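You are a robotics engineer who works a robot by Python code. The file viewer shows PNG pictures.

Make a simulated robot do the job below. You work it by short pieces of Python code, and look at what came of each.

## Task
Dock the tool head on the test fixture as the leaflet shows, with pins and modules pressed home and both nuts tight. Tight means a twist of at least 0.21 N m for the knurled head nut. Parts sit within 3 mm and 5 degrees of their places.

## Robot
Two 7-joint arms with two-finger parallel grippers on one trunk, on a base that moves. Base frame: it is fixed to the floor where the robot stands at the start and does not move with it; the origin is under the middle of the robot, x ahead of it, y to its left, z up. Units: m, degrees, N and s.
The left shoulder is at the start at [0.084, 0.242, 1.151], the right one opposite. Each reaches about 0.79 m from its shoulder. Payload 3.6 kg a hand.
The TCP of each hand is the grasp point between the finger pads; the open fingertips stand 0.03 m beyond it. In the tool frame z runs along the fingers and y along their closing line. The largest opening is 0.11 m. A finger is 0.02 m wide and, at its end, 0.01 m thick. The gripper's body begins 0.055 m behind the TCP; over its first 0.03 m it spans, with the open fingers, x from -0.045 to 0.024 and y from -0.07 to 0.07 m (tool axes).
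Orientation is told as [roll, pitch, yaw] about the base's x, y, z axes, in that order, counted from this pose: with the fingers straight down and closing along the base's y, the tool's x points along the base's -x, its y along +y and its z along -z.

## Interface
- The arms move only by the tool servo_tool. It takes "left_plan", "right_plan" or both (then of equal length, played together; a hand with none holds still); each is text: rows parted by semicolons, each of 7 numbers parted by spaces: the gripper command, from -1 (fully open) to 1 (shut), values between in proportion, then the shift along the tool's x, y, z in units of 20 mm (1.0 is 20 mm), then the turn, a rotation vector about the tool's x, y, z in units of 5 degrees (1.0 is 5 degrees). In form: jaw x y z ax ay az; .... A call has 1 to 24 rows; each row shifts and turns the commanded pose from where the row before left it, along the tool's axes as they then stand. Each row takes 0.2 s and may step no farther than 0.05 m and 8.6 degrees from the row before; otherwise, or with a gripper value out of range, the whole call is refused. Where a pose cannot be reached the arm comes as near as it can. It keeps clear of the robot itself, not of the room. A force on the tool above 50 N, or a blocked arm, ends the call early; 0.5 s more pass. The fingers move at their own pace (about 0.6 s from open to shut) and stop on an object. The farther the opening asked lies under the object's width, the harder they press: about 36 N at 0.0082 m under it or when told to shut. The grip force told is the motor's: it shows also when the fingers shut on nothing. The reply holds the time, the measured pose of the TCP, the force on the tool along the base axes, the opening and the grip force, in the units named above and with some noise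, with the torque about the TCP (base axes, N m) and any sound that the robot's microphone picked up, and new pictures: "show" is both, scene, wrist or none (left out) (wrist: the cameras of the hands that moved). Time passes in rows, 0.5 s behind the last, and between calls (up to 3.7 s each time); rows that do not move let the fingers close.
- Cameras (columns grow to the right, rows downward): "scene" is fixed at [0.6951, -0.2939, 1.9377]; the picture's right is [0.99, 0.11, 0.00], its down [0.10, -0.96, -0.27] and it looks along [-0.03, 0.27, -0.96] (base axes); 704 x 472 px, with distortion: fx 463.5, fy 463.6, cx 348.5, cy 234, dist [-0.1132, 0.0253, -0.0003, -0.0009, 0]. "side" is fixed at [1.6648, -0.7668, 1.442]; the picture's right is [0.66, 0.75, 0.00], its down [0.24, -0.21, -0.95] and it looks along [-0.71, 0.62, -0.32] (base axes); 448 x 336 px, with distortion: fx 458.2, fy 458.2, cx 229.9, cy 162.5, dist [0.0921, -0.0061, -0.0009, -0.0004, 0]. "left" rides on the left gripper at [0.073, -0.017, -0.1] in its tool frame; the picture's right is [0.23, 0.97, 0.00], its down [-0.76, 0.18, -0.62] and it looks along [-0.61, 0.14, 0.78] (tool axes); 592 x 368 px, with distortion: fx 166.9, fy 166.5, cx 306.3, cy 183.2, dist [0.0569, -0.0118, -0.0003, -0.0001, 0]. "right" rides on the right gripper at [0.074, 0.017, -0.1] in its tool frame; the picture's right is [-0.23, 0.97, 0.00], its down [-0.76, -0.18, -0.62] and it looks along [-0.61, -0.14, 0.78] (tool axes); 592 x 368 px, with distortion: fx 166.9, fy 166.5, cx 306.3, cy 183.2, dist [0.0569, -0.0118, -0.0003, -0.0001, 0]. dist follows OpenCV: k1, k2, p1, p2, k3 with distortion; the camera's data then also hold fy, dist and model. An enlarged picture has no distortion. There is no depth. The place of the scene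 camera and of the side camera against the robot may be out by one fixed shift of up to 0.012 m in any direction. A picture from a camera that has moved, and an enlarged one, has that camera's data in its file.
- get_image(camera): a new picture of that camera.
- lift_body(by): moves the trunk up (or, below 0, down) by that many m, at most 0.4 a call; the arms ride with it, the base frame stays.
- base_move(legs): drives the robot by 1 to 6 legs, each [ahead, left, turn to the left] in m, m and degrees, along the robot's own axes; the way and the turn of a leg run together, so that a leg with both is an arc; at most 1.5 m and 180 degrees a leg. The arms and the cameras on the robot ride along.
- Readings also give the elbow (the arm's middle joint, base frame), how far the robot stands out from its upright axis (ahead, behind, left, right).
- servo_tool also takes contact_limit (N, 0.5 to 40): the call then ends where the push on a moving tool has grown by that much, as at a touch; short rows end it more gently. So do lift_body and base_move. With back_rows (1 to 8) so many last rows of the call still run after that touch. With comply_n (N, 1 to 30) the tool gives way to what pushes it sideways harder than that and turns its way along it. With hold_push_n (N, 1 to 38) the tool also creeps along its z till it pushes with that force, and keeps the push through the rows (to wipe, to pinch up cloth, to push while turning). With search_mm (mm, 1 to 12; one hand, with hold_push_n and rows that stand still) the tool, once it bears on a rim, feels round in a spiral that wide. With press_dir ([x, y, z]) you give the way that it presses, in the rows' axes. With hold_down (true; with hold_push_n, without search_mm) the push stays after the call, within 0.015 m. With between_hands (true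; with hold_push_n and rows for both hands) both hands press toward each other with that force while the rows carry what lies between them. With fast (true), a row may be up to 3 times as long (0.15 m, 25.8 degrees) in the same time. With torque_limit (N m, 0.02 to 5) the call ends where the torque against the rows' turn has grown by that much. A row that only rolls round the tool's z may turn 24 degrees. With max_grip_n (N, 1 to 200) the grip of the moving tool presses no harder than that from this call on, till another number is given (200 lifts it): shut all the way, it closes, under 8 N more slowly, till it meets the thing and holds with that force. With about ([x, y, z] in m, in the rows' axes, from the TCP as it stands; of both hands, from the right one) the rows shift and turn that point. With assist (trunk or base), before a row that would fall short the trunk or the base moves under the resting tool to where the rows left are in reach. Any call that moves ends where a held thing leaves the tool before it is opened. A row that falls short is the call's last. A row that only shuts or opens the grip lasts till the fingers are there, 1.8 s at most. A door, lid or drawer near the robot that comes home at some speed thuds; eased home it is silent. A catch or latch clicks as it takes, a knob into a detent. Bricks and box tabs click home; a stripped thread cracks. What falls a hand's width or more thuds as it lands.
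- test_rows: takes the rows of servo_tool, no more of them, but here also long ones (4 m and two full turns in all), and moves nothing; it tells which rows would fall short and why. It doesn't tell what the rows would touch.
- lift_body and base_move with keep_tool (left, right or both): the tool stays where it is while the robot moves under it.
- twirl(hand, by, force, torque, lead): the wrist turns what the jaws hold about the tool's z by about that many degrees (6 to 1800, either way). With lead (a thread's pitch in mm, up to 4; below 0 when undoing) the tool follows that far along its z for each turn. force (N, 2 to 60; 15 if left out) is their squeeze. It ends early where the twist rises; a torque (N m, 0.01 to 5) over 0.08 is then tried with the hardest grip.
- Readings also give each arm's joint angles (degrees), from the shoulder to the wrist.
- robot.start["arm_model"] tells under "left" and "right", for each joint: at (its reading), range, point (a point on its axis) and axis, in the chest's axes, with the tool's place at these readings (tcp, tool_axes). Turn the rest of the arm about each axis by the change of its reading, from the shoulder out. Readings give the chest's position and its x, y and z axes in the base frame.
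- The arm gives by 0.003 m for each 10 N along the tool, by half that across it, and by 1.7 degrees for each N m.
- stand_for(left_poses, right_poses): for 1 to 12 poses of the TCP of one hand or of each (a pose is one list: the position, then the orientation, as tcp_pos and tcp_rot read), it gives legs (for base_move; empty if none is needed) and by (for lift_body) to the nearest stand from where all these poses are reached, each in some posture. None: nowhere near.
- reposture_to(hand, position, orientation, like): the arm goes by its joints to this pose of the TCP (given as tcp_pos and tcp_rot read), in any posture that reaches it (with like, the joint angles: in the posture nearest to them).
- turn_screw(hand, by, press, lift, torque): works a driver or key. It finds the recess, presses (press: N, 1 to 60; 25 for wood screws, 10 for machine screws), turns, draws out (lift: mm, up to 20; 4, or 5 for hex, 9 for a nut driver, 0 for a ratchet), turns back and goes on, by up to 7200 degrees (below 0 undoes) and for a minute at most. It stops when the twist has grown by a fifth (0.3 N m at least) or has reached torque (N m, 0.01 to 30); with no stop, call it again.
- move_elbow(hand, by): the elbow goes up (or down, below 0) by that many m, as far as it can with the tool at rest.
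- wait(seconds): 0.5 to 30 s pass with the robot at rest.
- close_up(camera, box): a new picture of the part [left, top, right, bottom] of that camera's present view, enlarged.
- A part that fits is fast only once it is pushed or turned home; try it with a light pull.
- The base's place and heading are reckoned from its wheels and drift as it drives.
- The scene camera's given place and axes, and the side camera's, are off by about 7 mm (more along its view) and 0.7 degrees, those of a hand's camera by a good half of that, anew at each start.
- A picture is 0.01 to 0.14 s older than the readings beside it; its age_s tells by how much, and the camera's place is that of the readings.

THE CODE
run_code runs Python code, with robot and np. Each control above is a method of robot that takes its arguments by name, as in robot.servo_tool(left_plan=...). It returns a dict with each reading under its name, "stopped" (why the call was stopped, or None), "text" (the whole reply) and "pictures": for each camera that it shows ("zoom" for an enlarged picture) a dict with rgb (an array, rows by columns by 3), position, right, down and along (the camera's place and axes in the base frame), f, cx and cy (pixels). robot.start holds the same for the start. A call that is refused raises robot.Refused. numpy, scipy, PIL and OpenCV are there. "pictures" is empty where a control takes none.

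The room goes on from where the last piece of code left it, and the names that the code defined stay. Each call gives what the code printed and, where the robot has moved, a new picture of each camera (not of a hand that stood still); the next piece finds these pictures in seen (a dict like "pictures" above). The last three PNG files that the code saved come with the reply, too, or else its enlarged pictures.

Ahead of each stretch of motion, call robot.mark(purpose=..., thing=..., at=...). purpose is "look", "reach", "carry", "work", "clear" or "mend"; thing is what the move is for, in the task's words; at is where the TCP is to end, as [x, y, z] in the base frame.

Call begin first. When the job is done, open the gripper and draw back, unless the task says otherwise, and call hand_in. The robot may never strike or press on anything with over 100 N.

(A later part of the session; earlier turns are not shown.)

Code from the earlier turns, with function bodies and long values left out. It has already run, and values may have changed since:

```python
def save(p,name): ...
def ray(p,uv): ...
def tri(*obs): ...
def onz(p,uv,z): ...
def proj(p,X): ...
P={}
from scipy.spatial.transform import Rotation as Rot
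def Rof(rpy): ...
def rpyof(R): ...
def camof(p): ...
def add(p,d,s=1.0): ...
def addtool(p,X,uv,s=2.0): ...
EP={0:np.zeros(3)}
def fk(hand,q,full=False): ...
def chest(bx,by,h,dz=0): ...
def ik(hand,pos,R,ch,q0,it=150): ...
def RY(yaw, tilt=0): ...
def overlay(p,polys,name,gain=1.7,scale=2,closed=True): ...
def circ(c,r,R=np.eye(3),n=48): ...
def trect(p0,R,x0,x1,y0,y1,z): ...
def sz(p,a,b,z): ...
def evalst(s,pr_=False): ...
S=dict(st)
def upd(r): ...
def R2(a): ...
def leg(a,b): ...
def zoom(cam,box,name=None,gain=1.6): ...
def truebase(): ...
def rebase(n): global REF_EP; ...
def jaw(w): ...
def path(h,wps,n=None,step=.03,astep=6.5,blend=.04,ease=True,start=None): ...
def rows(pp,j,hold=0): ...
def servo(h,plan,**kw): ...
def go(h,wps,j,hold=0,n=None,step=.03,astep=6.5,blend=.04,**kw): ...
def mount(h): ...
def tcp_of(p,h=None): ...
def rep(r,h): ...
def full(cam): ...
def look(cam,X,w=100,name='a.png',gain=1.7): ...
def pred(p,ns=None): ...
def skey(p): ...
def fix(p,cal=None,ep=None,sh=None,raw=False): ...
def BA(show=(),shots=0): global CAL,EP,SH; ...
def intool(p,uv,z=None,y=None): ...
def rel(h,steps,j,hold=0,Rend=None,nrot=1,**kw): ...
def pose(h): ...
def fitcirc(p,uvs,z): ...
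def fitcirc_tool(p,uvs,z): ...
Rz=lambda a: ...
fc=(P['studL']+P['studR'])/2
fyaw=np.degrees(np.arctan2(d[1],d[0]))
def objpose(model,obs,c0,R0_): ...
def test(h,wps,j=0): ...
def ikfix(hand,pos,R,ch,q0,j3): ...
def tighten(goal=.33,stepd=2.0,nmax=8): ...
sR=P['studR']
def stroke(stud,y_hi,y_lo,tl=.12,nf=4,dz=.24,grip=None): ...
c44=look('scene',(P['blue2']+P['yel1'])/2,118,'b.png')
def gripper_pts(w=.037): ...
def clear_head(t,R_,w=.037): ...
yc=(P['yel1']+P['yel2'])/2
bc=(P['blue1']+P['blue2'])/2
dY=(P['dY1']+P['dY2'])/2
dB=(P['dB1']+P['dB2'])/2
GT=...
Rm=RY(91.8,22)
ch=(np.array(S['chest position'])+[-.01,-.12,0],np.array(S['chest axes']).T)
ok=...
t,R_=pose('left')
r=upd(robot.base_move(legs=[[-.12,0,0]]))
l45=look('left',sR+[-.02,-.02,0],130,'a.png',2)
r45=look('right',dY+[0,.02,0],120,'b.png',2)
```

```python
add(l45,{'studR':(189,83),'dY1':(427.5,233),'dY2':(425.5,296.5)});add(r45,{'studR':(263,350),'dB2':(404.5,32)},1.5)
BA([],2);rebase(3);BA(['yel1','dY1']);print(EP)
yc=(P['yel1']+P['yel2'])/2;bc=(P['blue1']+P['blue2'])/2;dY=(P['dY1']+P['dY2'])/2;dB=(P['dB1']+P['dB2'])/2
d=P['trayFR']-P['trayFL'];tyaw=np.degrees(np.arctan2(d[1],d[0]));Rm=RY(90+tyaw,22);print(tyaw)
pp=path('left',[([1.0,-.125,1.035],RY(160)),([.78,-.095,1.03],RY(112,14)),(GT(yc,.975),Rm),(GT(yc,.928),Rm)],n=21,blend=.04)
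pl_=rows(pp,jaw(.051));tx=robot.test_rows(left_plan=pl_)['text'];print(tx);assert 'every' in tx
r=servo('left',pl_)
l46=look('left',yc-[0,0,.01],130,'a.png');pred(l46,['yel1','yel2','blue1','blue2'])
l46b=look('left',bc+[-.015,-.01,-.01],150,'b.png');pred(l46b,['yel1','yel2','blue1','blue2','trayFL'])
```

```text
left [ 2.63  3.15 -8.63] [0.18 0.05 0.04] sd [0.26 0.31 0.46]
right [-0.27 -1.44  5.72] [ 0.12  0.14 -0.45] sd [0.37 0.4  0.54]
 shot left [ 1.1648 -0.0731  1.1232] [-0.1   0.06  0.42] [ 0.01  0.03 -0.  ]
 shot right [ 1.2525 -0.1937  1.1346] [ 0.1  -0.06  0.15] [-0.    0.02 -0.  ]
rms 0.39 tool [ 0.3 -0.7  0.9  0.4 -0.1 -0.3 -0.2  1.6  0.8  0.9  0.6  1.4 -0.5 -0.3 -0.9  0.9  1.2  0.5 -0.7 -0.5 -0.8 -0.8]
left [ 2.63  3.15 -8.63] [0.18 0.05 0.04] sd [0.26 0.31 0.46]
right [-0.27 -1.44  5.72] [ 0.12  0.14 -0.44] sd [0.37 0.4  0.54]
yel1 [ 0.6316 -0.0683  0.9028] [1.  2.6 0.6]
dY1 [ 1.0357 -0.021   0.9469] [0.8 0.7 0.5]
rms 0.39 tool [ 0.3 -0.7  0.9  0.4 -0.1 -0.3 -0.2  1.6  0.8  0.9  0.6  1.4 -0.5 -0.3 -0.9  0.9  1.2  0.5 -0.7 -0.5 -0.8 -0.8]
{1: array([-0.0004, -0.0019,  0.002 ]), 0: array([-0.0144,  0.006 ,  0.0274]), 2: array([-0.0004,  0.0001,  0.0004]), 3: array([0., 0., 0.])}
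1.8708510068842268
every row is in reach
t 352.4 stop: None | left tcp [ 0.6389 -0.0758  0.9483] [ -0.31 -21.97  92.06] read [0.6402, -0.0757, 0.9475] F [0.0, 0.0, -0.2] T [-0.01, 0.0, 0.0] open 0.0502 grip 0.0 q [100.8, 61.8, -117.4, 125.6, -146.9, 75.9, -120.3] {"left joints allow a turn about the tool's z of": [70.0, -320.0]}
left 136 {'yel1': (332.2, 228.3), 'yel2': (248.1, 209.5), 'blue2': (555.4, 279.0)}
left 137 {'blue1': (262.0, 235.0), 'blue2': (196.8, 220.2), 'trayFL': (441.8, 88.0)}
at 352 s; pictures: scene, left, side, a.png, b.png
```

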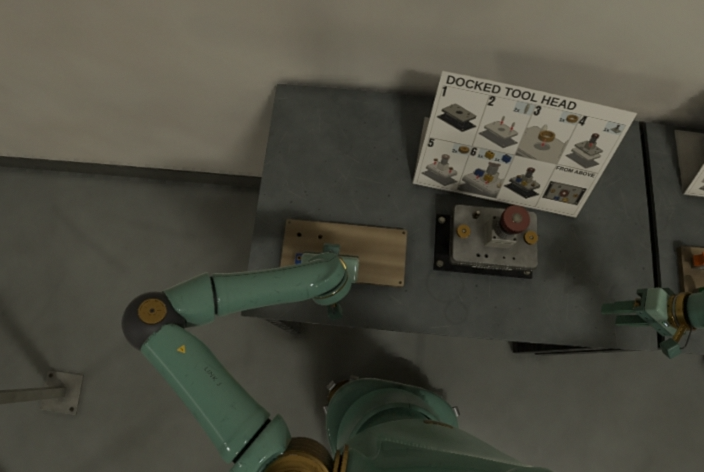

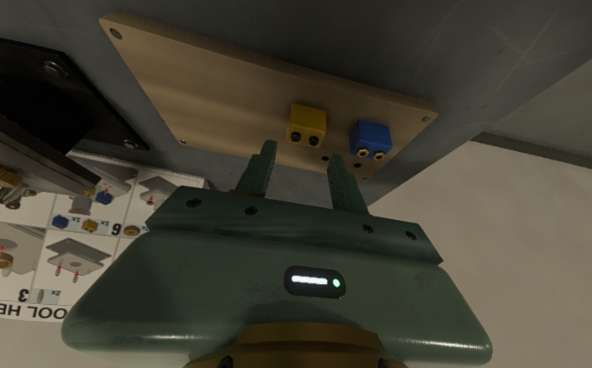

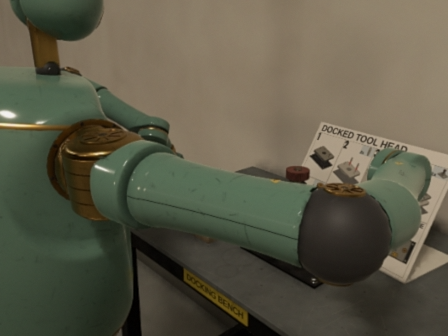

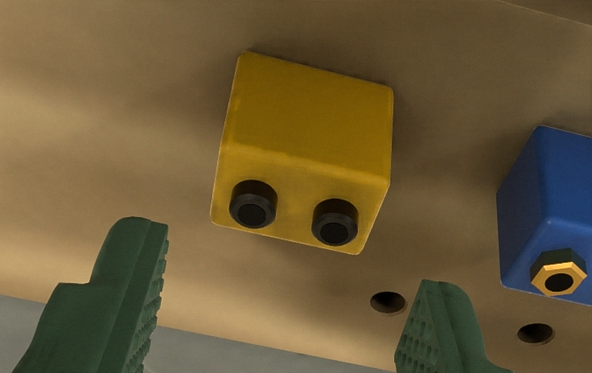

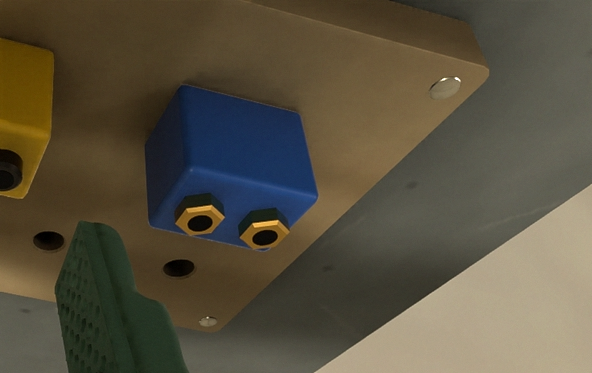

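```python
add(l46,{'yel1':(333.5,233.5),'yel2':(251,215),'blue2':(559.5,282.5)},1.3);add(l46b,{'blue1':(265,237.5),'blue2':(200,223.5),'trayFL':(445.5,88.5),'trayBL':(208,322)})
BA(['yel1','yel2','blue1','blue2'],1)
yc=(P['yel1']+P['yel2'])/2;bc=(P['blue1']+P['blue2'])/2
def modbox(c,R_):  # c: middle of the module's underside
    return [trect(c,R_,-.018,.018,-.0105,.0105,0),trect(c,R_,-.018,.018,-.0105,.0105,.032)]
overlay(l46,modbox(np.r_[yc[:2],P['trayFL'][2]],Rz(tyaw)),'b.png')
r=go('left',[(GT(yc,.915),Rm),(GT(yc,.8895),Rm)],jaw(.051),n=5)
l47=look('left',yc-[0,0,.01],130,'a.png');pred(l47,['yel1','yel2']);print(GT(yc,.8895))
```

```text
left [ 2.64  3.12 -8.7 ] [0.17 0.04 0.06] sd [0.26 0.31 0.45]
right [-0.3  -1.42  5.65] [ 0.12  0.14 -0.43] sd [0.37 0.4  0.54]
 shot left [ 0.6593 -0.1807  1.0136] [ 0.31 -0.2  -0.65] [ 0.    0.05 -0.05]
yel1 [ 0.6314 -0.0685  0.9032] [0.6 0.8 0.6]
yel2 [ 0.6496 -0.0679  0.9032] [0.6 0.7 0.6]
blue1 [ 0.5615 -0.0707  0.9033] [0.6 0.8 0.6]
blue2 [ 0.5796 -0.0702  0.9033] [0.6 0.8 0.6]
rms 0.39 tool [ 0.4 -0.7  1.   0.4 -0.2 -0.4 -0.2  1.5  0.8  0.9  0.6  1.5 -0.5 -0.3 -0.8  0.8  1.3  0.5 -0.7 -0.5 -0.7 -0.8]
t 353.7 stop: None | left tcp [ 0.6411 -0.0764  0.91  ] [  0.27 -21.87  91.79] read [0.6408, -0.0761, 0.9102] F [-0.7, 0.3, 0.8] T [-0.03, 0.01, -0.04] open 0.0502 grip 0.0 q [95.0, 59.3, -118.4, 122.5, -151.8, 72.8, -116.0] {"left joints allow a turn about the tool's z of": [70.0, -310.0]}
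left 138 {'yel1': (338.3, 238.3), 'yel2': (243.8, 220.7)}
[ 0.6407 -0.0762  0.9094]
at 354 s; pictures: scene, left, side, b.png, a.png
```

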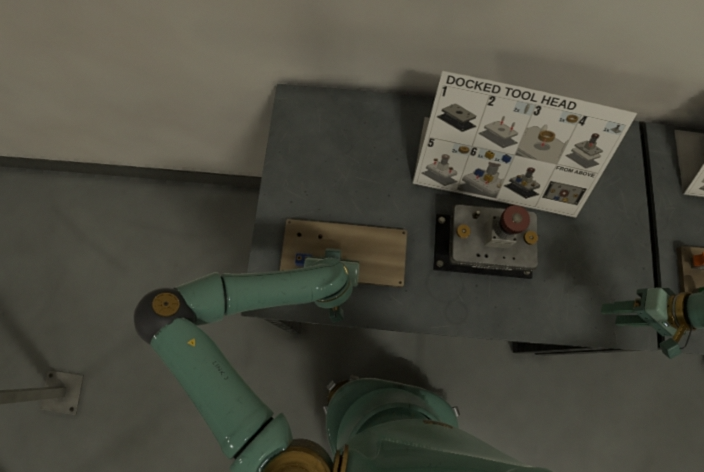

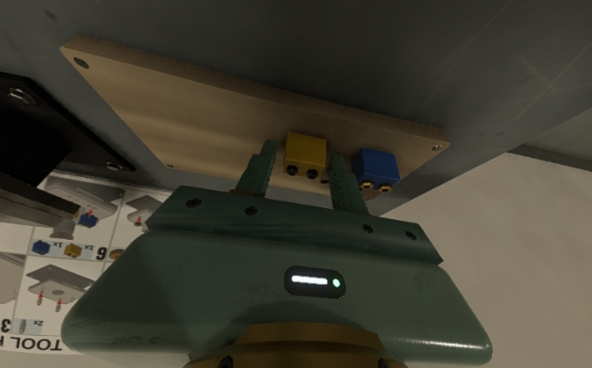

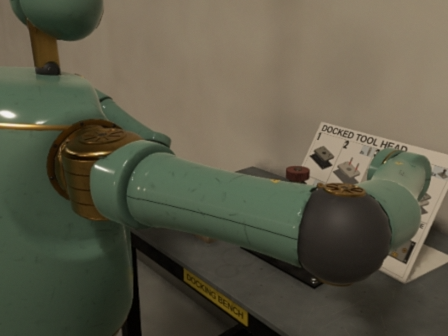

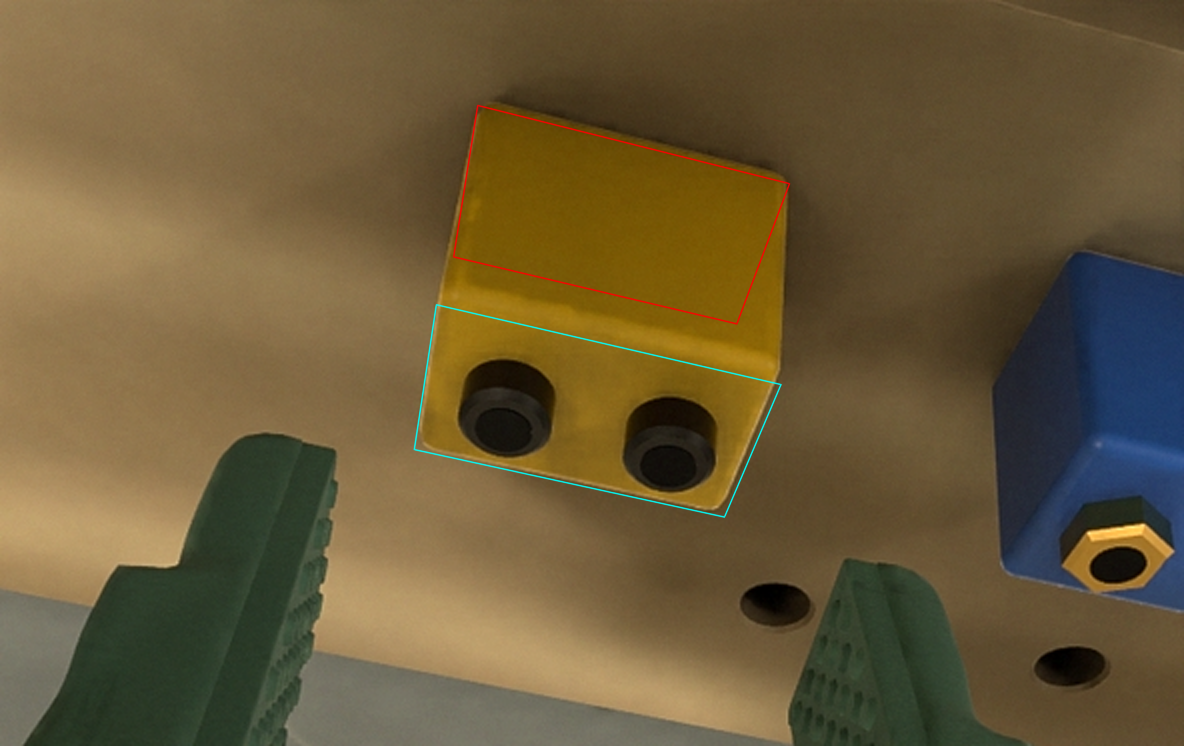

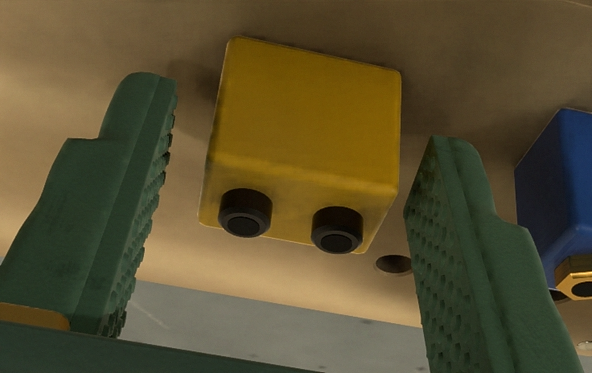

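```python
add(l47,{'yel1':(336.5,241.5),'yel2':(243,225)},1.3)
r=servo('left','1 0 0 0 0 0 0')
t,R_=pose('left');ztr=P['trayFL'][2]
moff=R_.T@(np.r_[yc[:2],ztr]-t);moff[1]=0;mR=R_.T@Rz(rpyof(R_)[2]-90);print(moff)
d=P['dY1']-P['dB1'];hy=np.degrees(np.arctan2(d[1],d[0]));Rp=Rz(hy)@mR.T;tg=dY-Rp@moff;print(hy,tg)
robot.mark(purpose="carry",thing="yellow module",at=list(tg))
pp=path('left',[(t+[0,0,.024],None)],n=3)
pp+=path('left',[(t+[.01,0,.07],Rp),([.85,-.07,1.03],Rp),(tg+[-.015,-.025,.04],Rp),(tg+[0,-.003,.019],Rp)],n=18,start=pp[-1],blend=.035)[1:]
print([clear_head(*p) for p in pp[-8:]],clear_head(tg,Rp))
pl_=rows(pp,1);tx=robot.test_rows(left_plan=pl_)['text'];print(tx);assert 'every' in tx and min(clear_head(*p) for p in pp)>8
r=servo('left',pl_)
l48=look('left',dY+[-.01,0,.022],140,'a.png');pred(l48,['dY1','dY2','dB1','dB2'])
r48=look('right',dY+[0,0,.02],100,'b.png');pred(r48,['dY1','dY2','dB1','dB2'])
```

```text
t 354.5 stop: None | left tcp [ 0.6413 -0.0765  0.9099] [  0.29 -21.96  91.8 ] read [0.6409, -0.0762, 0.9101] F [-0.3, -0.6, 1.5] T [0.06, 0.05, 0.01] open 0.0351 grip 35.6 q [95.0, 59.3, -118.4, 122.5, -151.9, 72.8, -115.9] {'left_mean force': [-0.04, 0.71, 0.51], 'right_mean force': [-0.24, -0.24, 0.01], "left joints allow a turn about the tool's z of": [70.0, -310.0]}
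[0.0084 0.     0.043 ]
2.0893370061991257 [ 1.0252 -0.0297  0.9899]
[np.float64(73.5), np.float64(52.8), np.float64(38.8), np.float64(36.0), np.float64(34.3), np.float64(30.5), np.float64(20.0), np.float64(11.0)] 8.0
every row is in reach
t 359.2 stop: None | left tcp [ 1.0262 -0.0338  1.0102] [ -0.02 -22.23  92.11] read [1.0259, -0.034, 1.0092] F [0.1, -0.7, -0.8] T [-0.03, 0.02, 0.0] open 0.0351 grip 36.3 q [99.7, -9.3, -102.8, 72.0, -133.2, 93.3, -116.6] {"left joints allow a turn about the tool's z of": [60.0, -300.0]}
left 139 {'dY1': (221.4, 99.3), 'dY2': (308.0, 118.8), 'dB1': (521.3, 167.7), 'dB2': (456.8, 153.2)}
right 140 {'dY1': (192.6, 210.2), 'dY2': (251.2, 155.5), 'dB1': (402.9, 15.1), 'dB2': (356.2, 58.8)}
at 359 s; pictures: scene, left, side, a.png, b.png
```

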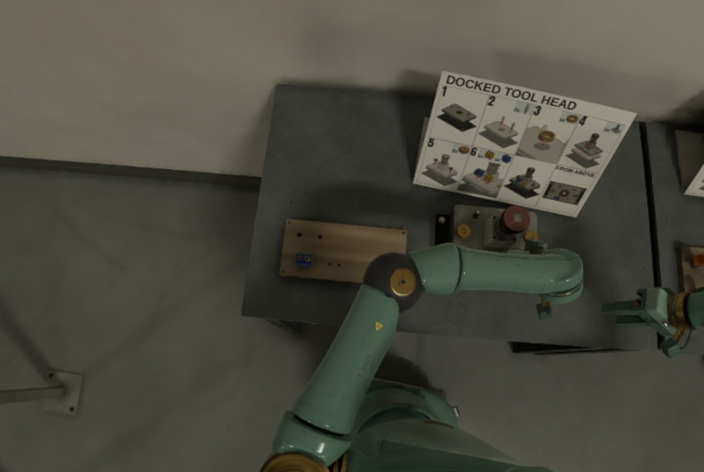

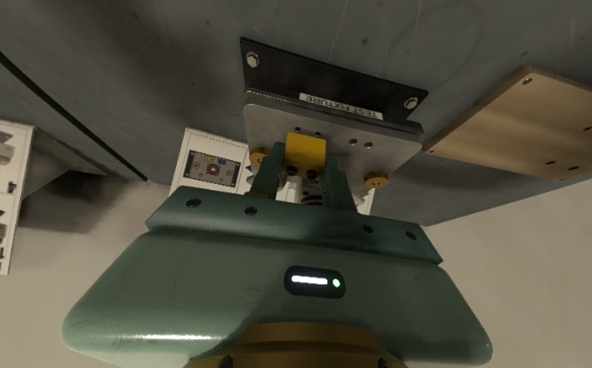

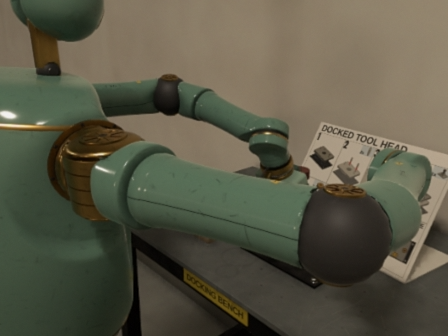

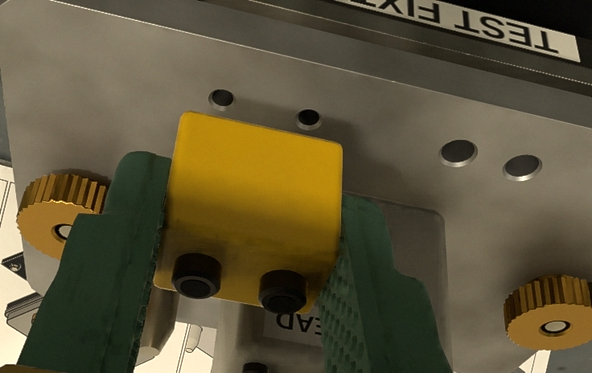

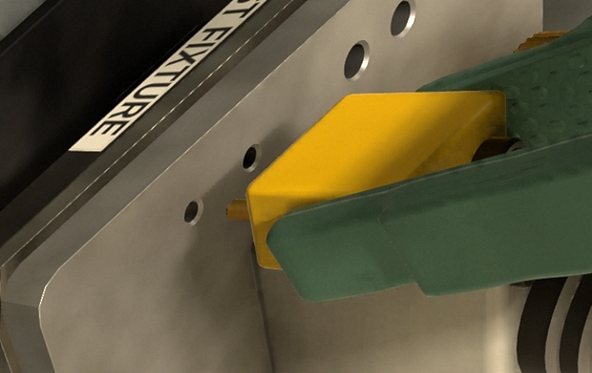

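```python
add(l48,{'dY1':(222,100),'dY2':(308.5,119.5),'dB1':(522.5,167.5),'dB2':(458,153.5),'studL':(555,326.5)})
add(r48,{'dY1':(193.5,212),'dY2':(252,157.5),'dB1':(403,18),'dB2':(357,61.5)})
BA(['dY1','dY2','dB1','dB2'],2);dY=(P['dY1']+P['dY2'])/2
t,R_=pose('left');c=t+R_@moff;Rc=R_@mR
fit=[onz(fix(l48),u,(c+Rc@[0,0,.0366])[2]) for u in[(194,286.5),(282,302.5)]];print('fittings mid',np.mean(fit,0),'model',c+Rc@[0,0,.0366],np.degrees(np.arctan2(*(fit[0]-fit[1])[1::-1])))
print((dY-c)*1000,Rot.from_matrix(Rc).as_euler('xyz',degrees=True))
def modpol(c,Rc,s=.011,rp=.0025,L=.009):
    return [trect(c,Rc,-.018,.018,-.011,.011,0),circ(c+Rc@[s,0,-L],rp),circ(c+Rc@[-s,0,-L],rp),circ(c+Rc@[.009,0,.0366],.003),circ(c+Rc@[-.009,0,.0366],.003)]
overlay(l48,modpol(c,Rc),'a.png');overlay(r48,modpol(c,Rc),'b.png')
c48=look('scene',yc,118,None);overlay(c48,modpol(np.r_[yc[:2],ztr],Rz(tyaw),L=0),'c.png',scale=1)
```

```text
left [ 2.66  3.12 -8.67] [0.17 0.03 0.07] sd [0.25 0.3  0.44]
right [-0.3  -1.4   5.61] [ 0.13  0.14 -0.44] sd [0.37 0.4  0.54]
 shot left [ 1.0472 -0.139   1.075 ] [ 0.07  0.24 -0.22] [-0.   -0.   -0.03]
 shot right [ 1.253  -0.1939  1.136 ] [ 0.03 -0.24 -0.06] [-0.02 -0.01  0.04]
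dY1 [ 1.0352 -0.0205  0.947 ] [0.4 0.5 0.5]
dY2 [ 1.0132 -0.0213  0.9469] [0.4 0.5 0.4]
dB1 [ 0.9554 -0.0234  0.9469] [0.5 0.5 0.5]
dB2 [ 0.9733 -0.0226  0.947 ] [0.5 0.5 0.5]
rms 0.39 tool [ 0.5 -0.7  1.   0.4 -0.2 -0.3 -0.2  1.6  0.8  0.9  0.6  1.5 -0.5 -0.3 -0.8  0.9  1.3  0.5 -0.7 -0.5 -0.7 -0.8]
fittings mid [ 1.0261 -0.0238  1.0036] model [ 1.0259 -0.0252  1.0036] 2.709884885569632
[ -1.8197   4.1333 -20.0651] [ 0.2661 -0.2825  1.9619]
at 359 s; pictures: a.png, b.png, c.png
```

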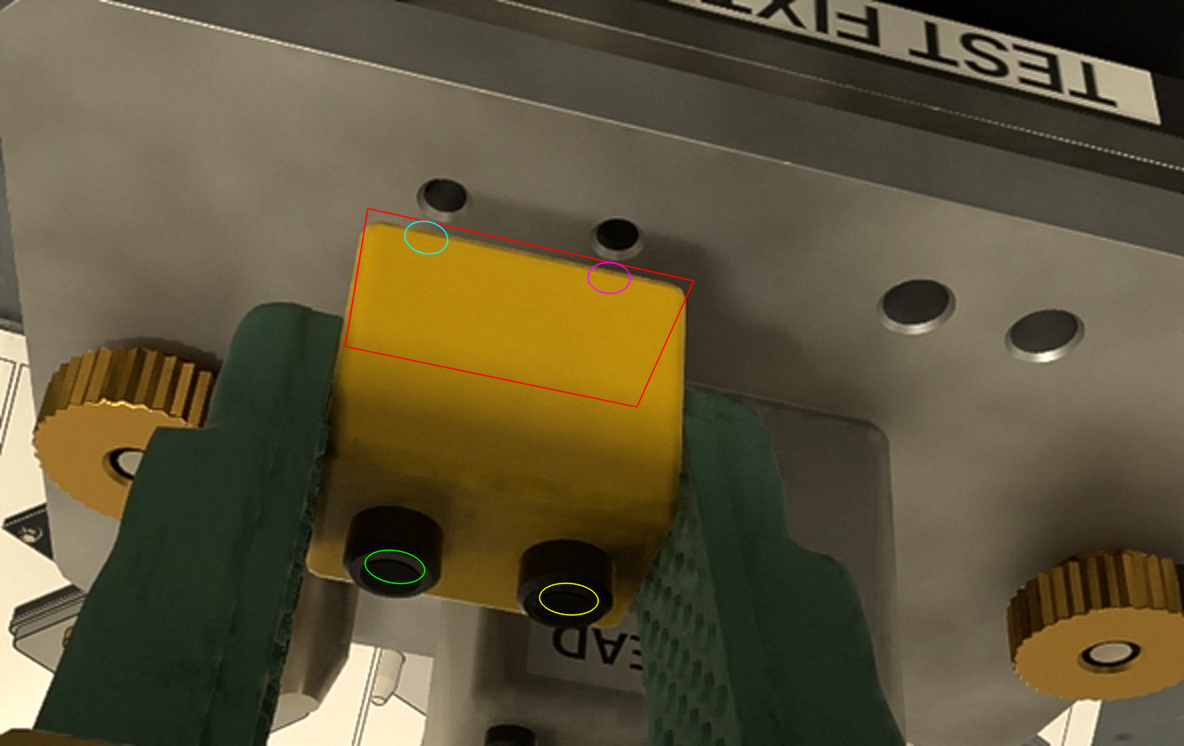

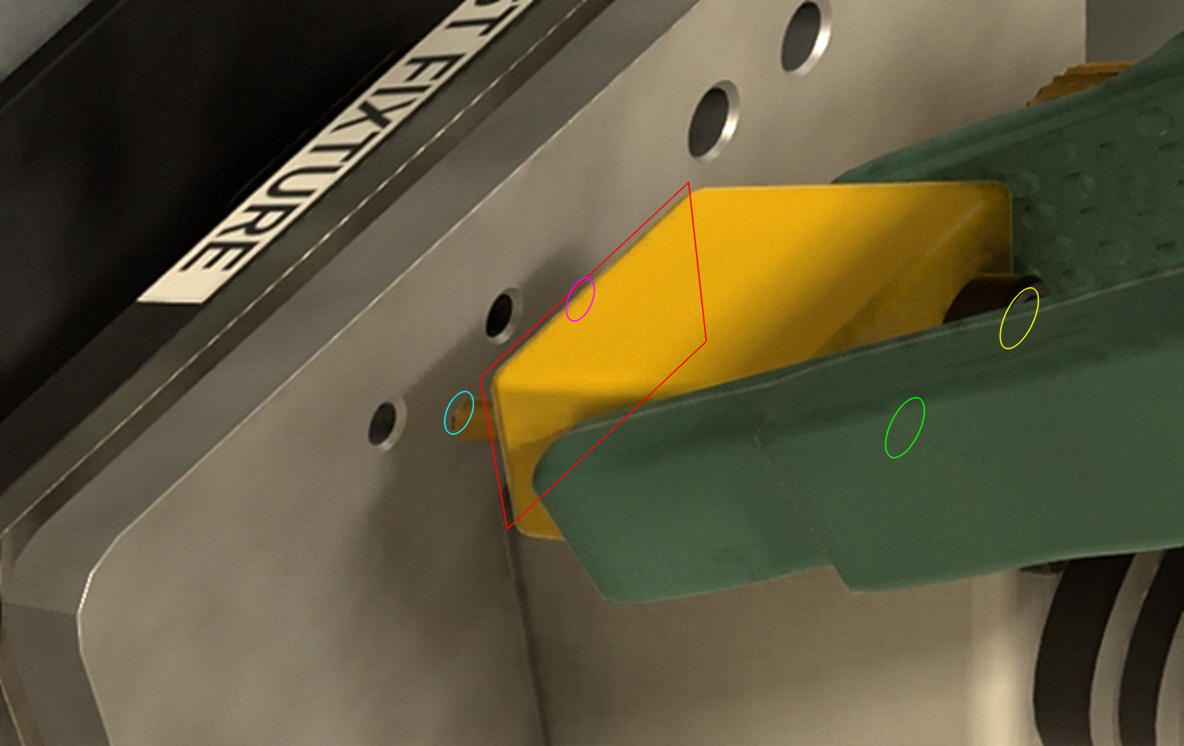

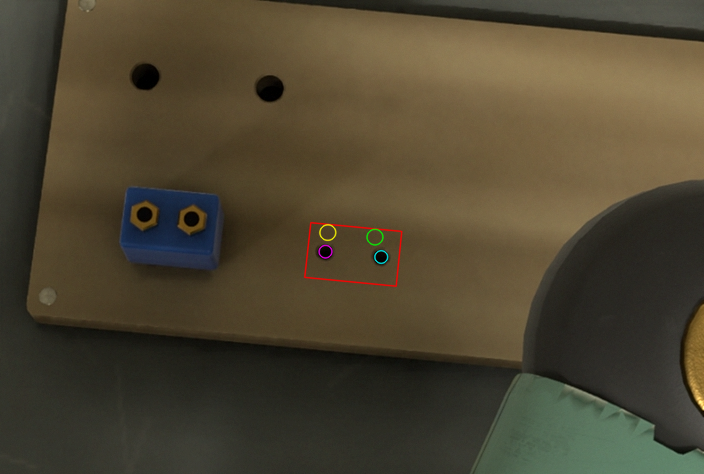

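```python
moff=moff+R_.T@[.0002,.001,.0005]
d=np.array([-1.9,2.9,-9.5]);r=rel('left',[d*.4,d*.4,d*.2],1,contact_limit=6)
l49=look('left',dY+[-.01,0,.022],140,'c.png');pred(l49,['dY1','dY2','dB1','dB2','studL'])
r49=look('right',dY+[0,0,.02],100,None);pred(r49,['dY1','dY2','dB1','dB2'])
t,R_=pose('left');c=t+R_@moff;print((dY-c)*1000)
ideal=modpol(np.r_[dY[:2],c[2]],Rz(hy))+[circ(P['dB1'],.0045),circ(P['dB2'],.0045),circ(P['dY1'],.0033)]
overlay(l49,ideal,'a.png');overlay(r49,ideal,'b.png')
```

```text
t 360.2 stop: None | left tcp [ 1.0236 -0.0291  0.9988] [  0.03 -22.2   92.02] read [1.0253, -0.0292, 0.999] F [0.0, -0.3, -0.6] T [0.0, 0.02, 0.03] open 0.0351 grip 36.2 q [98.5, -9.2, -103.4, 71.4, -133.6, 92.1, -116.3] {"left joints allow a turn about the tool's z of": [60.0, -300.0]}
left 142 {'dY1': (213.1, 91.6), 'dY2': (305.1, 111.8), 'dB1': (530.9, 162.0), 'dB2': (462.9, 147.4), 'studL': (564.4, 323.9)}
right 143 {'dY1': (192.9, 210.4), 'dY2': (251.4, 155.8), 'dB1': (402.5, 15.7), 'dB2': (356.2, 59.3)}
[ 0.7519 -1.2941 -9.3524]
at 360 s; pictures: scene, left, side, c.png, a.png, b.png
```

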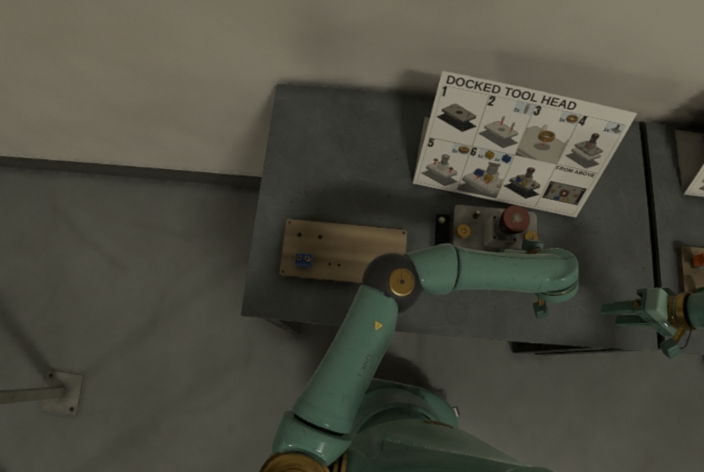

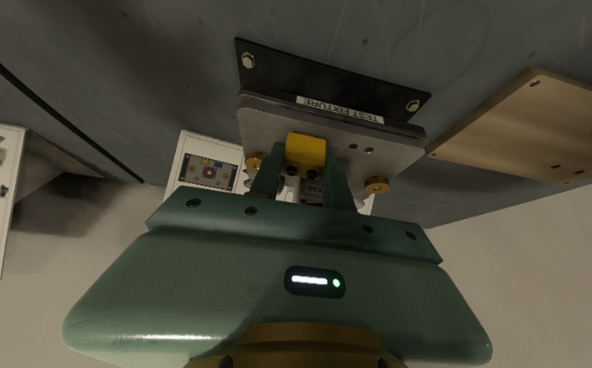

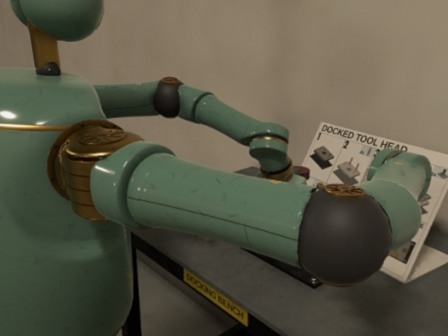

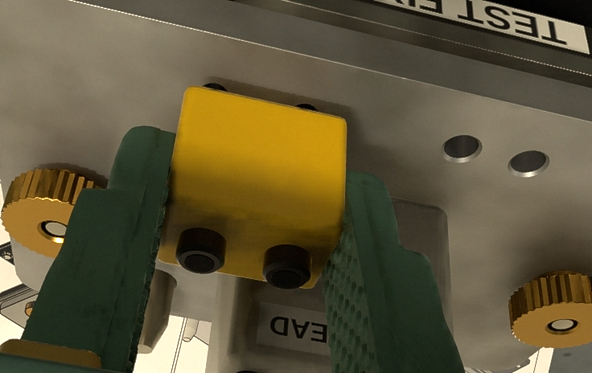

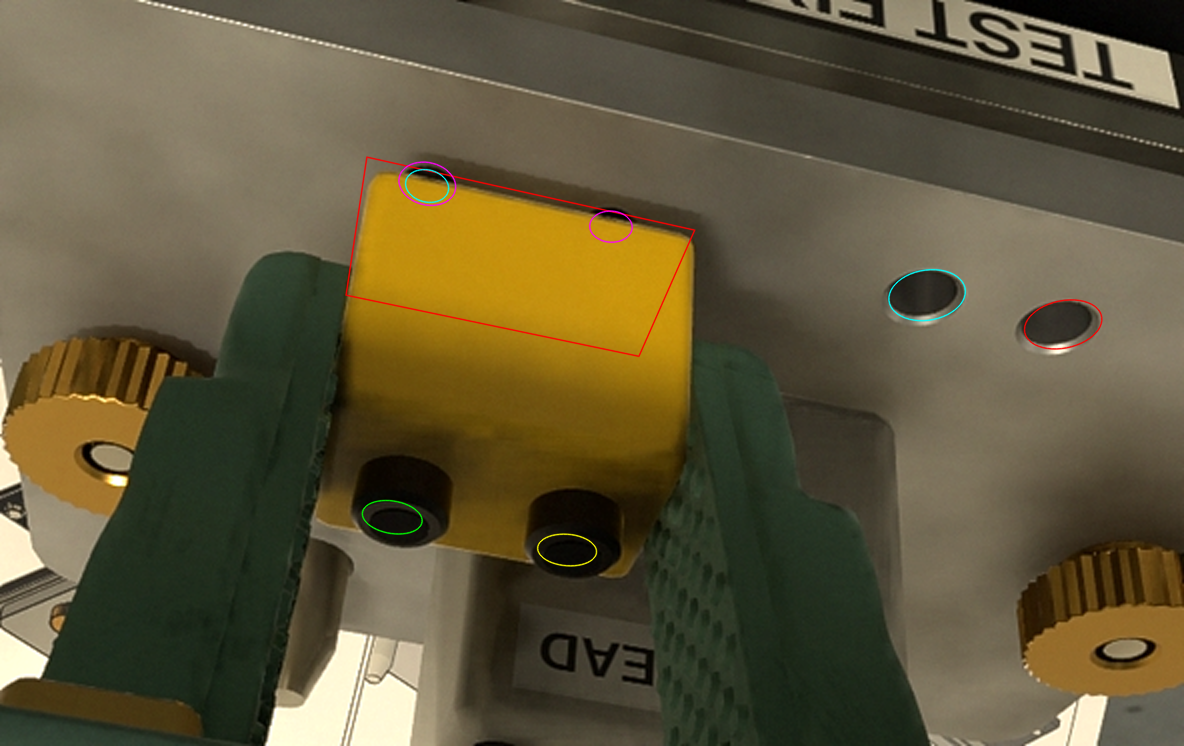

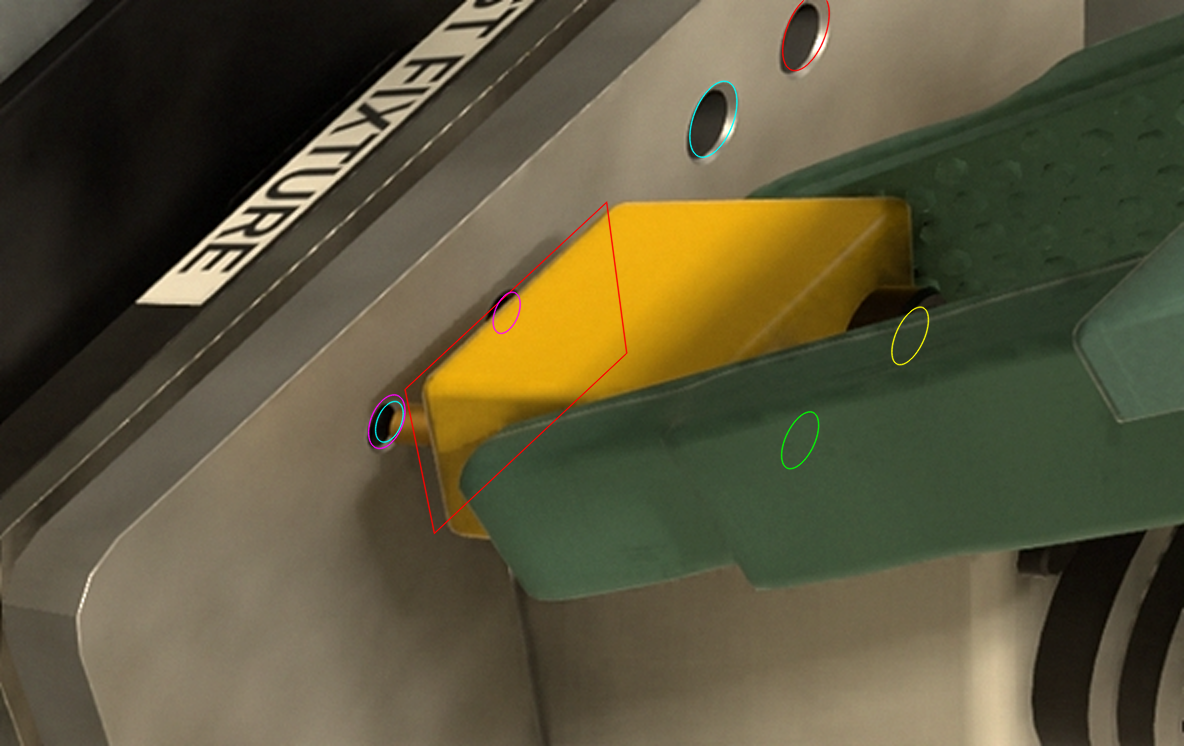

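```python
r=rel('left',[[.6,-.4,0]],1)
t,R_=pose('left');robot.mark(purpose="work",thing="yellow module",at=[t[0],t[1],.989])
pd=[float(a) for a in R_.T@[0,0,-1]]
r=servo('left','1 0 0 0 0 0 0; 1 0 0 0 0 0 0; 1 0 0 0 0 0 0',hold_push_n=25,search_mm=2.5,press_dir=pd)
if r.get('heard'): r=rel('left',[[0,0,1.5],[0,0,1.4]],1,hold=3)
l50=look('left',dY+[-.01,0,.022],140,None);r50=look('right',dY+[0,0,.02],100,None)
ideal=modpol(dY,Rz(hy))[:1]+modpol(dY,Rz(hy))[3:]+[circ(P['dB1'],.0045),circ(P['dB2'],.0045)]
overlay(l50,ideal,'a.png');overlay(r50,ideal,'b.png')
```

```text
t 360.6 stop: None | left tcp [ 1.0241 -0.0296  0.9989] [  0.02 -22.21  92.01] read [1.0257, -0.0297, 0.9991] F [0.0, 0.0, -1.7] T [-0.02, -0.02, 0.01] open 0.0351 grip 35.7 q [98.5, -9.3, -103.4, 71.4, -133.6, 92.2, -116.3] {"left joints allow a turn about the tool's z of": [60.0, -300.0]}
t 364.2 stop: stopped in row 3 (left hand): it sank and bears again, or is held from two sides; the commanded pose is now the measured one | left tcp [ 1.0232 -0.0296  0.9904] [  0.48 -23.23  91.86] read [1.0244, -0.0301, 0.9901] F [-0.6, -1.9, -0.8] T [-0.11, 0.04, -0.01] open 0.0351 grip 35.5 q [97.9, -9.9, -104.8, 71.1, -134.5, 91.3, -114.9] {'left_mean force': [-0.61, 0.78, 9.8], 'right_mean force': [-0.07, -0.03, -0.08], "left joints allow a turn about the tool's z of": [60.0, -300.0], 'the left tool went since the first touch': [0.0003, -0.0004, -0.0071], 'heard': 'snap', 'stopped in row 3 (left hand)': 'it sank and bears again, or is held from two sides; the commanded pose is now the measured one'}
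t 365.3 stop: None | left tcp [ 1.0252 -0.0309  0.9897] [  0.61 -22.97  91.93] read [1.0245, -0.0299, 0.9902] F [-2.9, -3.6, -3.8] T [-0.22, 0.07, 0.02] open 0.0351 grip 36.0 q [97.9, -10.1, -104.8, 70.8, -134.3, 91.3, -115.2] {'left_mean force': [-2.95, -3.71, -3.61], 'right_mean force': [0.02, -0.09, -0.07], "left joints allow a turn about the tool's z of": [60.0, -300.0]}
at 365 s; pictures: scene, left, side, a.png, b.png
```

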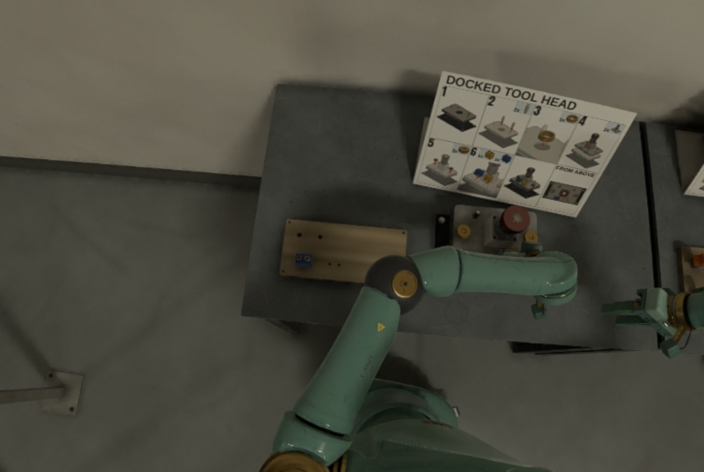

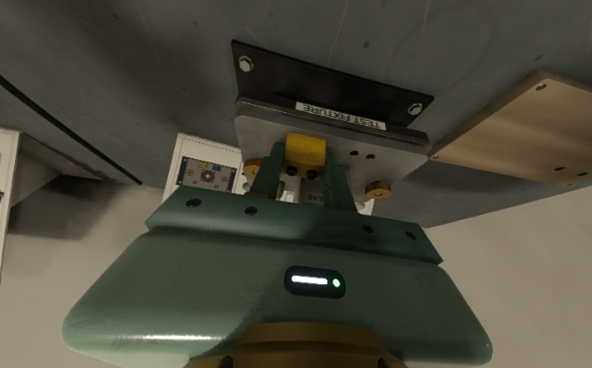

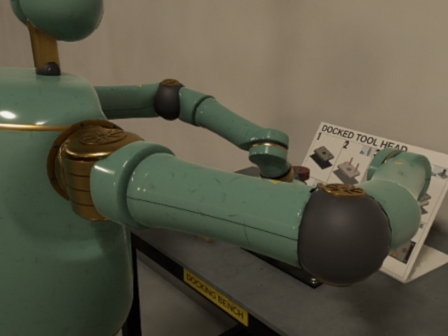

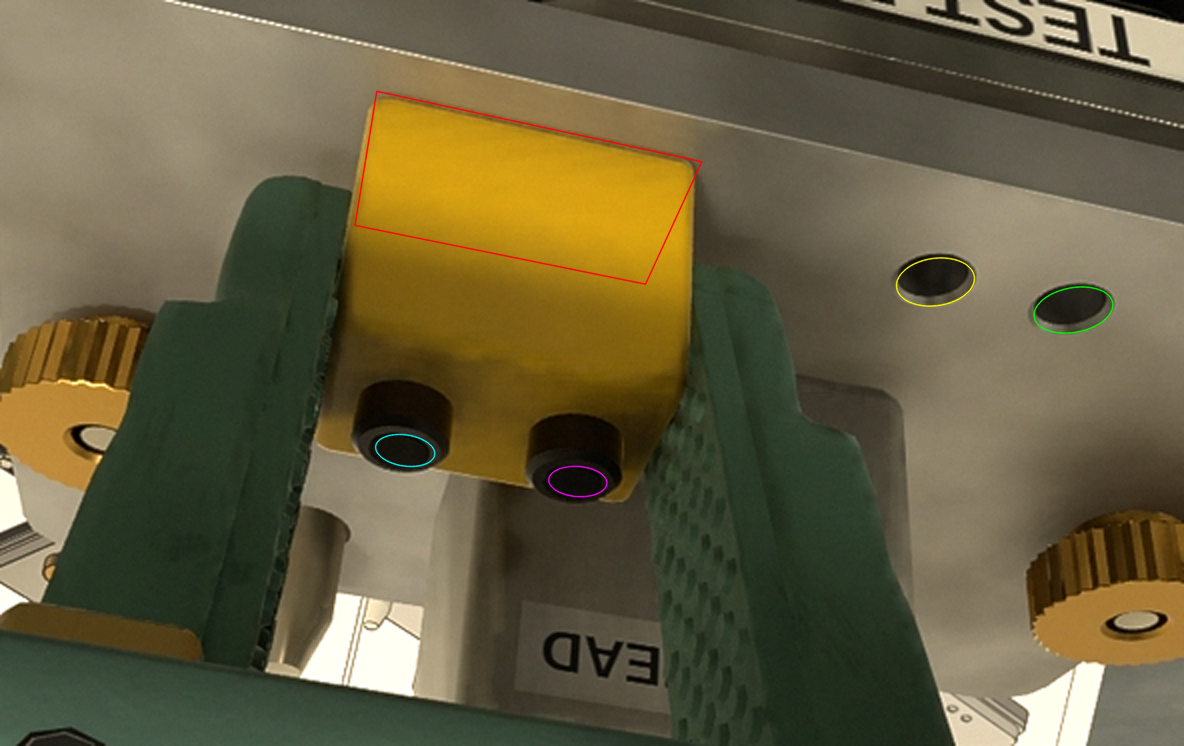

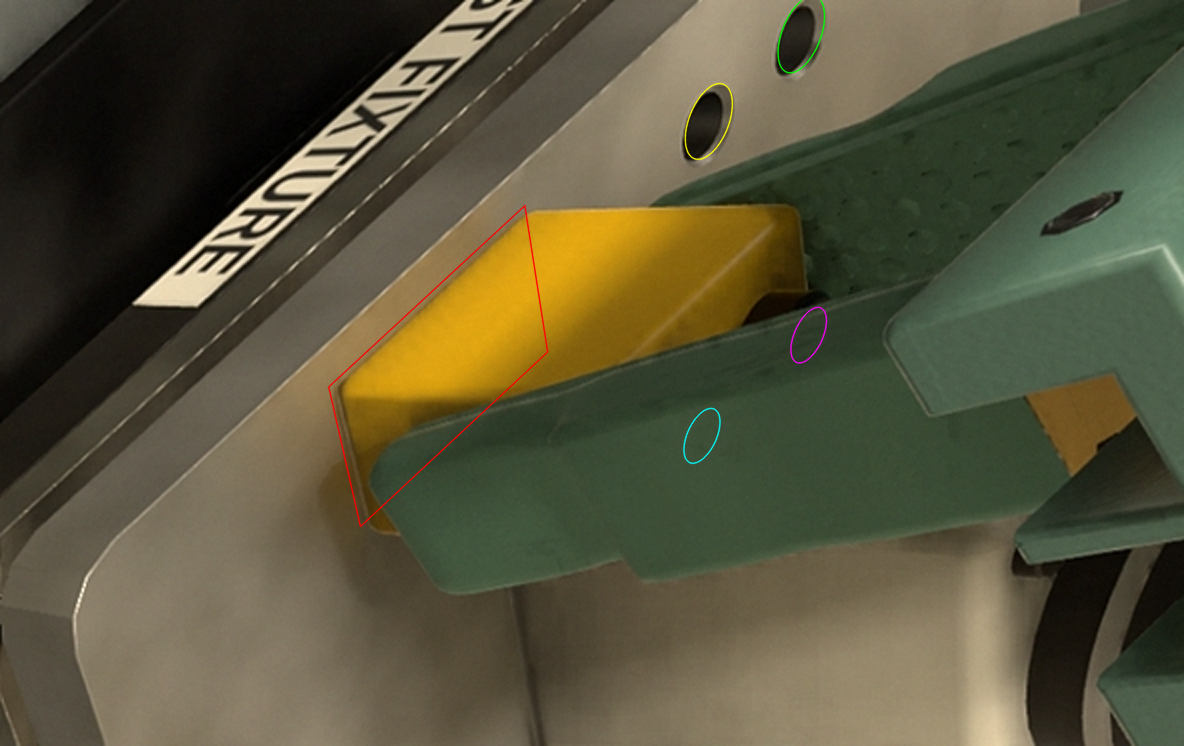

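```python
t,R_=pose('left')
robot.mark(purpose="clear",thing="yellow module",at=list(t+[0,-.025,.045]))
r=servo('left','%.3f 0 0 0 0 0 0'%jaw(.051))
robot.mark(purpose="reach",thing="blue module",at=list(GT(bc,.8895)))
pp=path('left',[(t+[0,-.03,.052],Rm),([.80,-.075,1.03],Rm),(GT(bc,.975),Rm),(GT(bc,.928),Rm)],n=20,blend=.025)
pl_=rows(pp,jaw(.051));tx=robot.test_rows(left_plan=pl_)['text'];print(tx,[clear_head(*p,w=.051) for p in pp[:6]]);assert 'every' in tx
r=servo('left',pl_)
l51=look('left',bc+[-.01,0,-.01],150,'a.png');pred(l51,['blue1','blue2','trayFL','trayBL'])
r51=look('right',dY+[0,0,.02],100,'b.png')
```

```text
t 366.8 stop: None | left tcp [ 1.0247 -0.03    0.9914] [  0.59 -22.85  91.79] read [1.0245, -0.0297, 0.9906] F [-0.2, -0.6, 1.0] T [0.01, 0.03, -0.02] open 0.051 grip 0.1 q [97.9, -10.0, -104.7, 70.7, -134.0, 91.4, -115.5] {'left_mean force': [-0.17, -0.63, -0.58], 'right_mean force': [-0.14, -0.19, 0.09], "left joints allow a turn about the tool's z of": [60.0, -300.0]}
every row is in reach [np.float64(8.0), np.float64(16.4), np.float64(30.1), np.float64(41.4), np.float64(41.9), np.float64(42.4)]
t 371.4 stop: None | left tcp [ 0.5722 -0.0786  0.9466] [  0.03 -22.74  91.99] read [0.5722, -0.0773, 0.947] F [-0.1, -0.1, 0.8] T [0.06, -0.01, 0.03] open 0.051 grip 0.0 q [102.3, 74.0, -118.8, 124.6, -144.2, 70.5, -131.0] {"left joints allow a turn about the tool's z of": [50.0, -310.0]}
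left 146 {'blue1': (292.3, 212.5), 'blue2': (220.3, 196.7), 'trayFL': (480.0, 56.2), 'trayBL': (329.7, 315.5)}
at 371 s; pictures: scene, left, side, a.png, b.png
```

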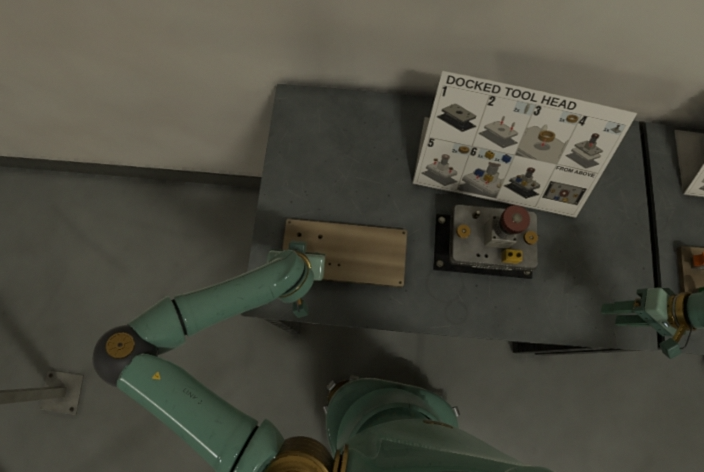

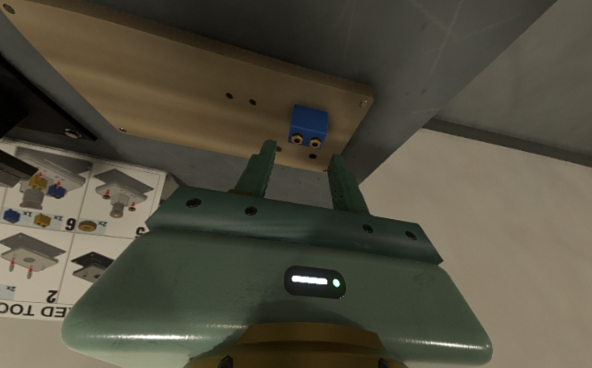

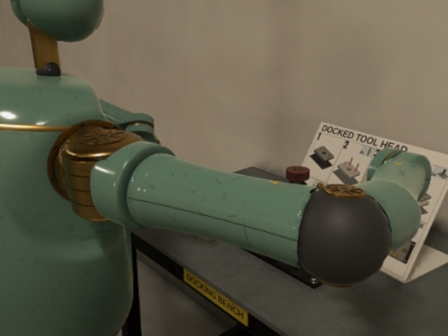

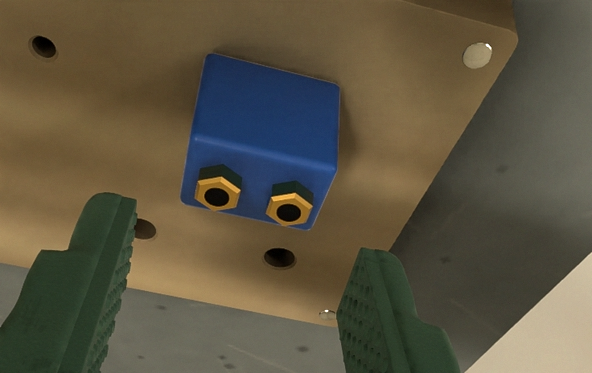

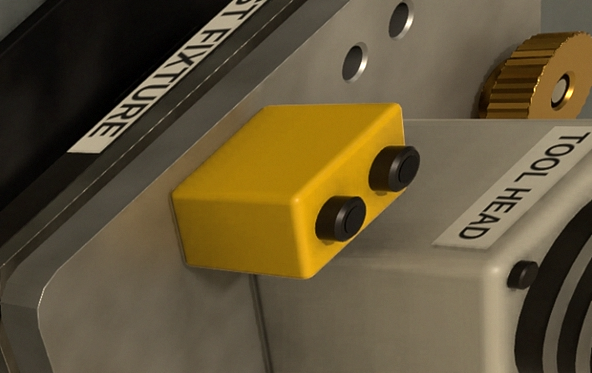

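```python
add(l51,{'blue1':(288.5,212.5),'blue2':(217,197),'trayFL':(477.5,55),'trayBL':(328,315)})
BA(['blue1','blue2'],1);bc=(P['blue1']+P['blue2'])/2;dB=(P['dB1']+P['dB2'])/2
r=go('left',[(GT(bc,.915),Rm),(GT(bc,.8895),Rm)],jaw(.051),n=5)
t,R_=pose('left');print((t-GT(bc,.8895))*1000);assert np.abs(t-GT(bc,.8895)).max()<.003
r=servo('left','1 0 0 0 0 0 0')
l52=look('left',bc+[-.01,0,-.01],170,'a.png');pred(l52,['blue1','blue2','trayFL','trayBL'])
```

```text
left [ 2.66  3.11 -8.68] [0.16 0.03 0.07] sd [0.25 0.3  0.44]
right [-0.29 -1.39  5.6 ] [ 0.13  0.14 -0.44] sd [0.37 0.4  0.54]
 shot left [ 0.5931 -0.1844  1.0104] [-0.53 -0.02 -0.19] [0.01 0.03 0.  ]
blue1 [ 0.5618 -0.0706  0.9035] [0.4 0.6 0.5]
blue2 [ 0.5798 -0.07    0.9035] [0.4 0.6 0.5]
rms 0.39 tool [ 0.5 -0.7  1.   0.4 -0.2 -0.3 -0.2  1.6  0.8  0.9  0.6  1.5 -0.5 -0.3 -0.8  0.8  1.3  0.5 -0.7 -0.5 -0.7 -0.8]
t 372.8 stop: None | left tcp [ 0.5698 -0.0791  0.9101] [ -0.09 -22.08  92.03] read [0.5704, -0.078, 0.9106] F [0.3, -0.1, -0.7] T [0.0, 0.06, -0.01] open 0.051 grip 0.1 q [96.6, 71.7, -119.6, 121.3, -147.3, 65.4, -126.6] {"left joints allow a turn about the tool's z of": [50.0, -310.0]}
[-1.2937 -0.687   0.7103]
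t 373.3 stop: None | left tcp [ 0.5701 -0.0792  0.91  ] [ -0.11 -22.06  92.  ] read [0.5707, -0.0781, 0.9104] F [1.1, 0.5, -0.8] T [0.0, 0.0, -0.01] open 0.035 grip 35.9 q [96.6, 71.7, -119.6, 121.4, -147.3, 65.4, -126.6] {'left_mean force': [0.07, -0.28, -0.47], 'right_mean force': [-0.16, 0.26, 0.09], "left joints allow a turn about the tool's z of": [50.0, -310.0]}
left 148 {'blue1': (291.4, 216.6), 'blue2': (219.5, 202.8), 'trayFL': (477.4, 62.1), 'trayBL': (334.6, 271.1)}
at 373 s; pictures: scene, left, side, a.png
```

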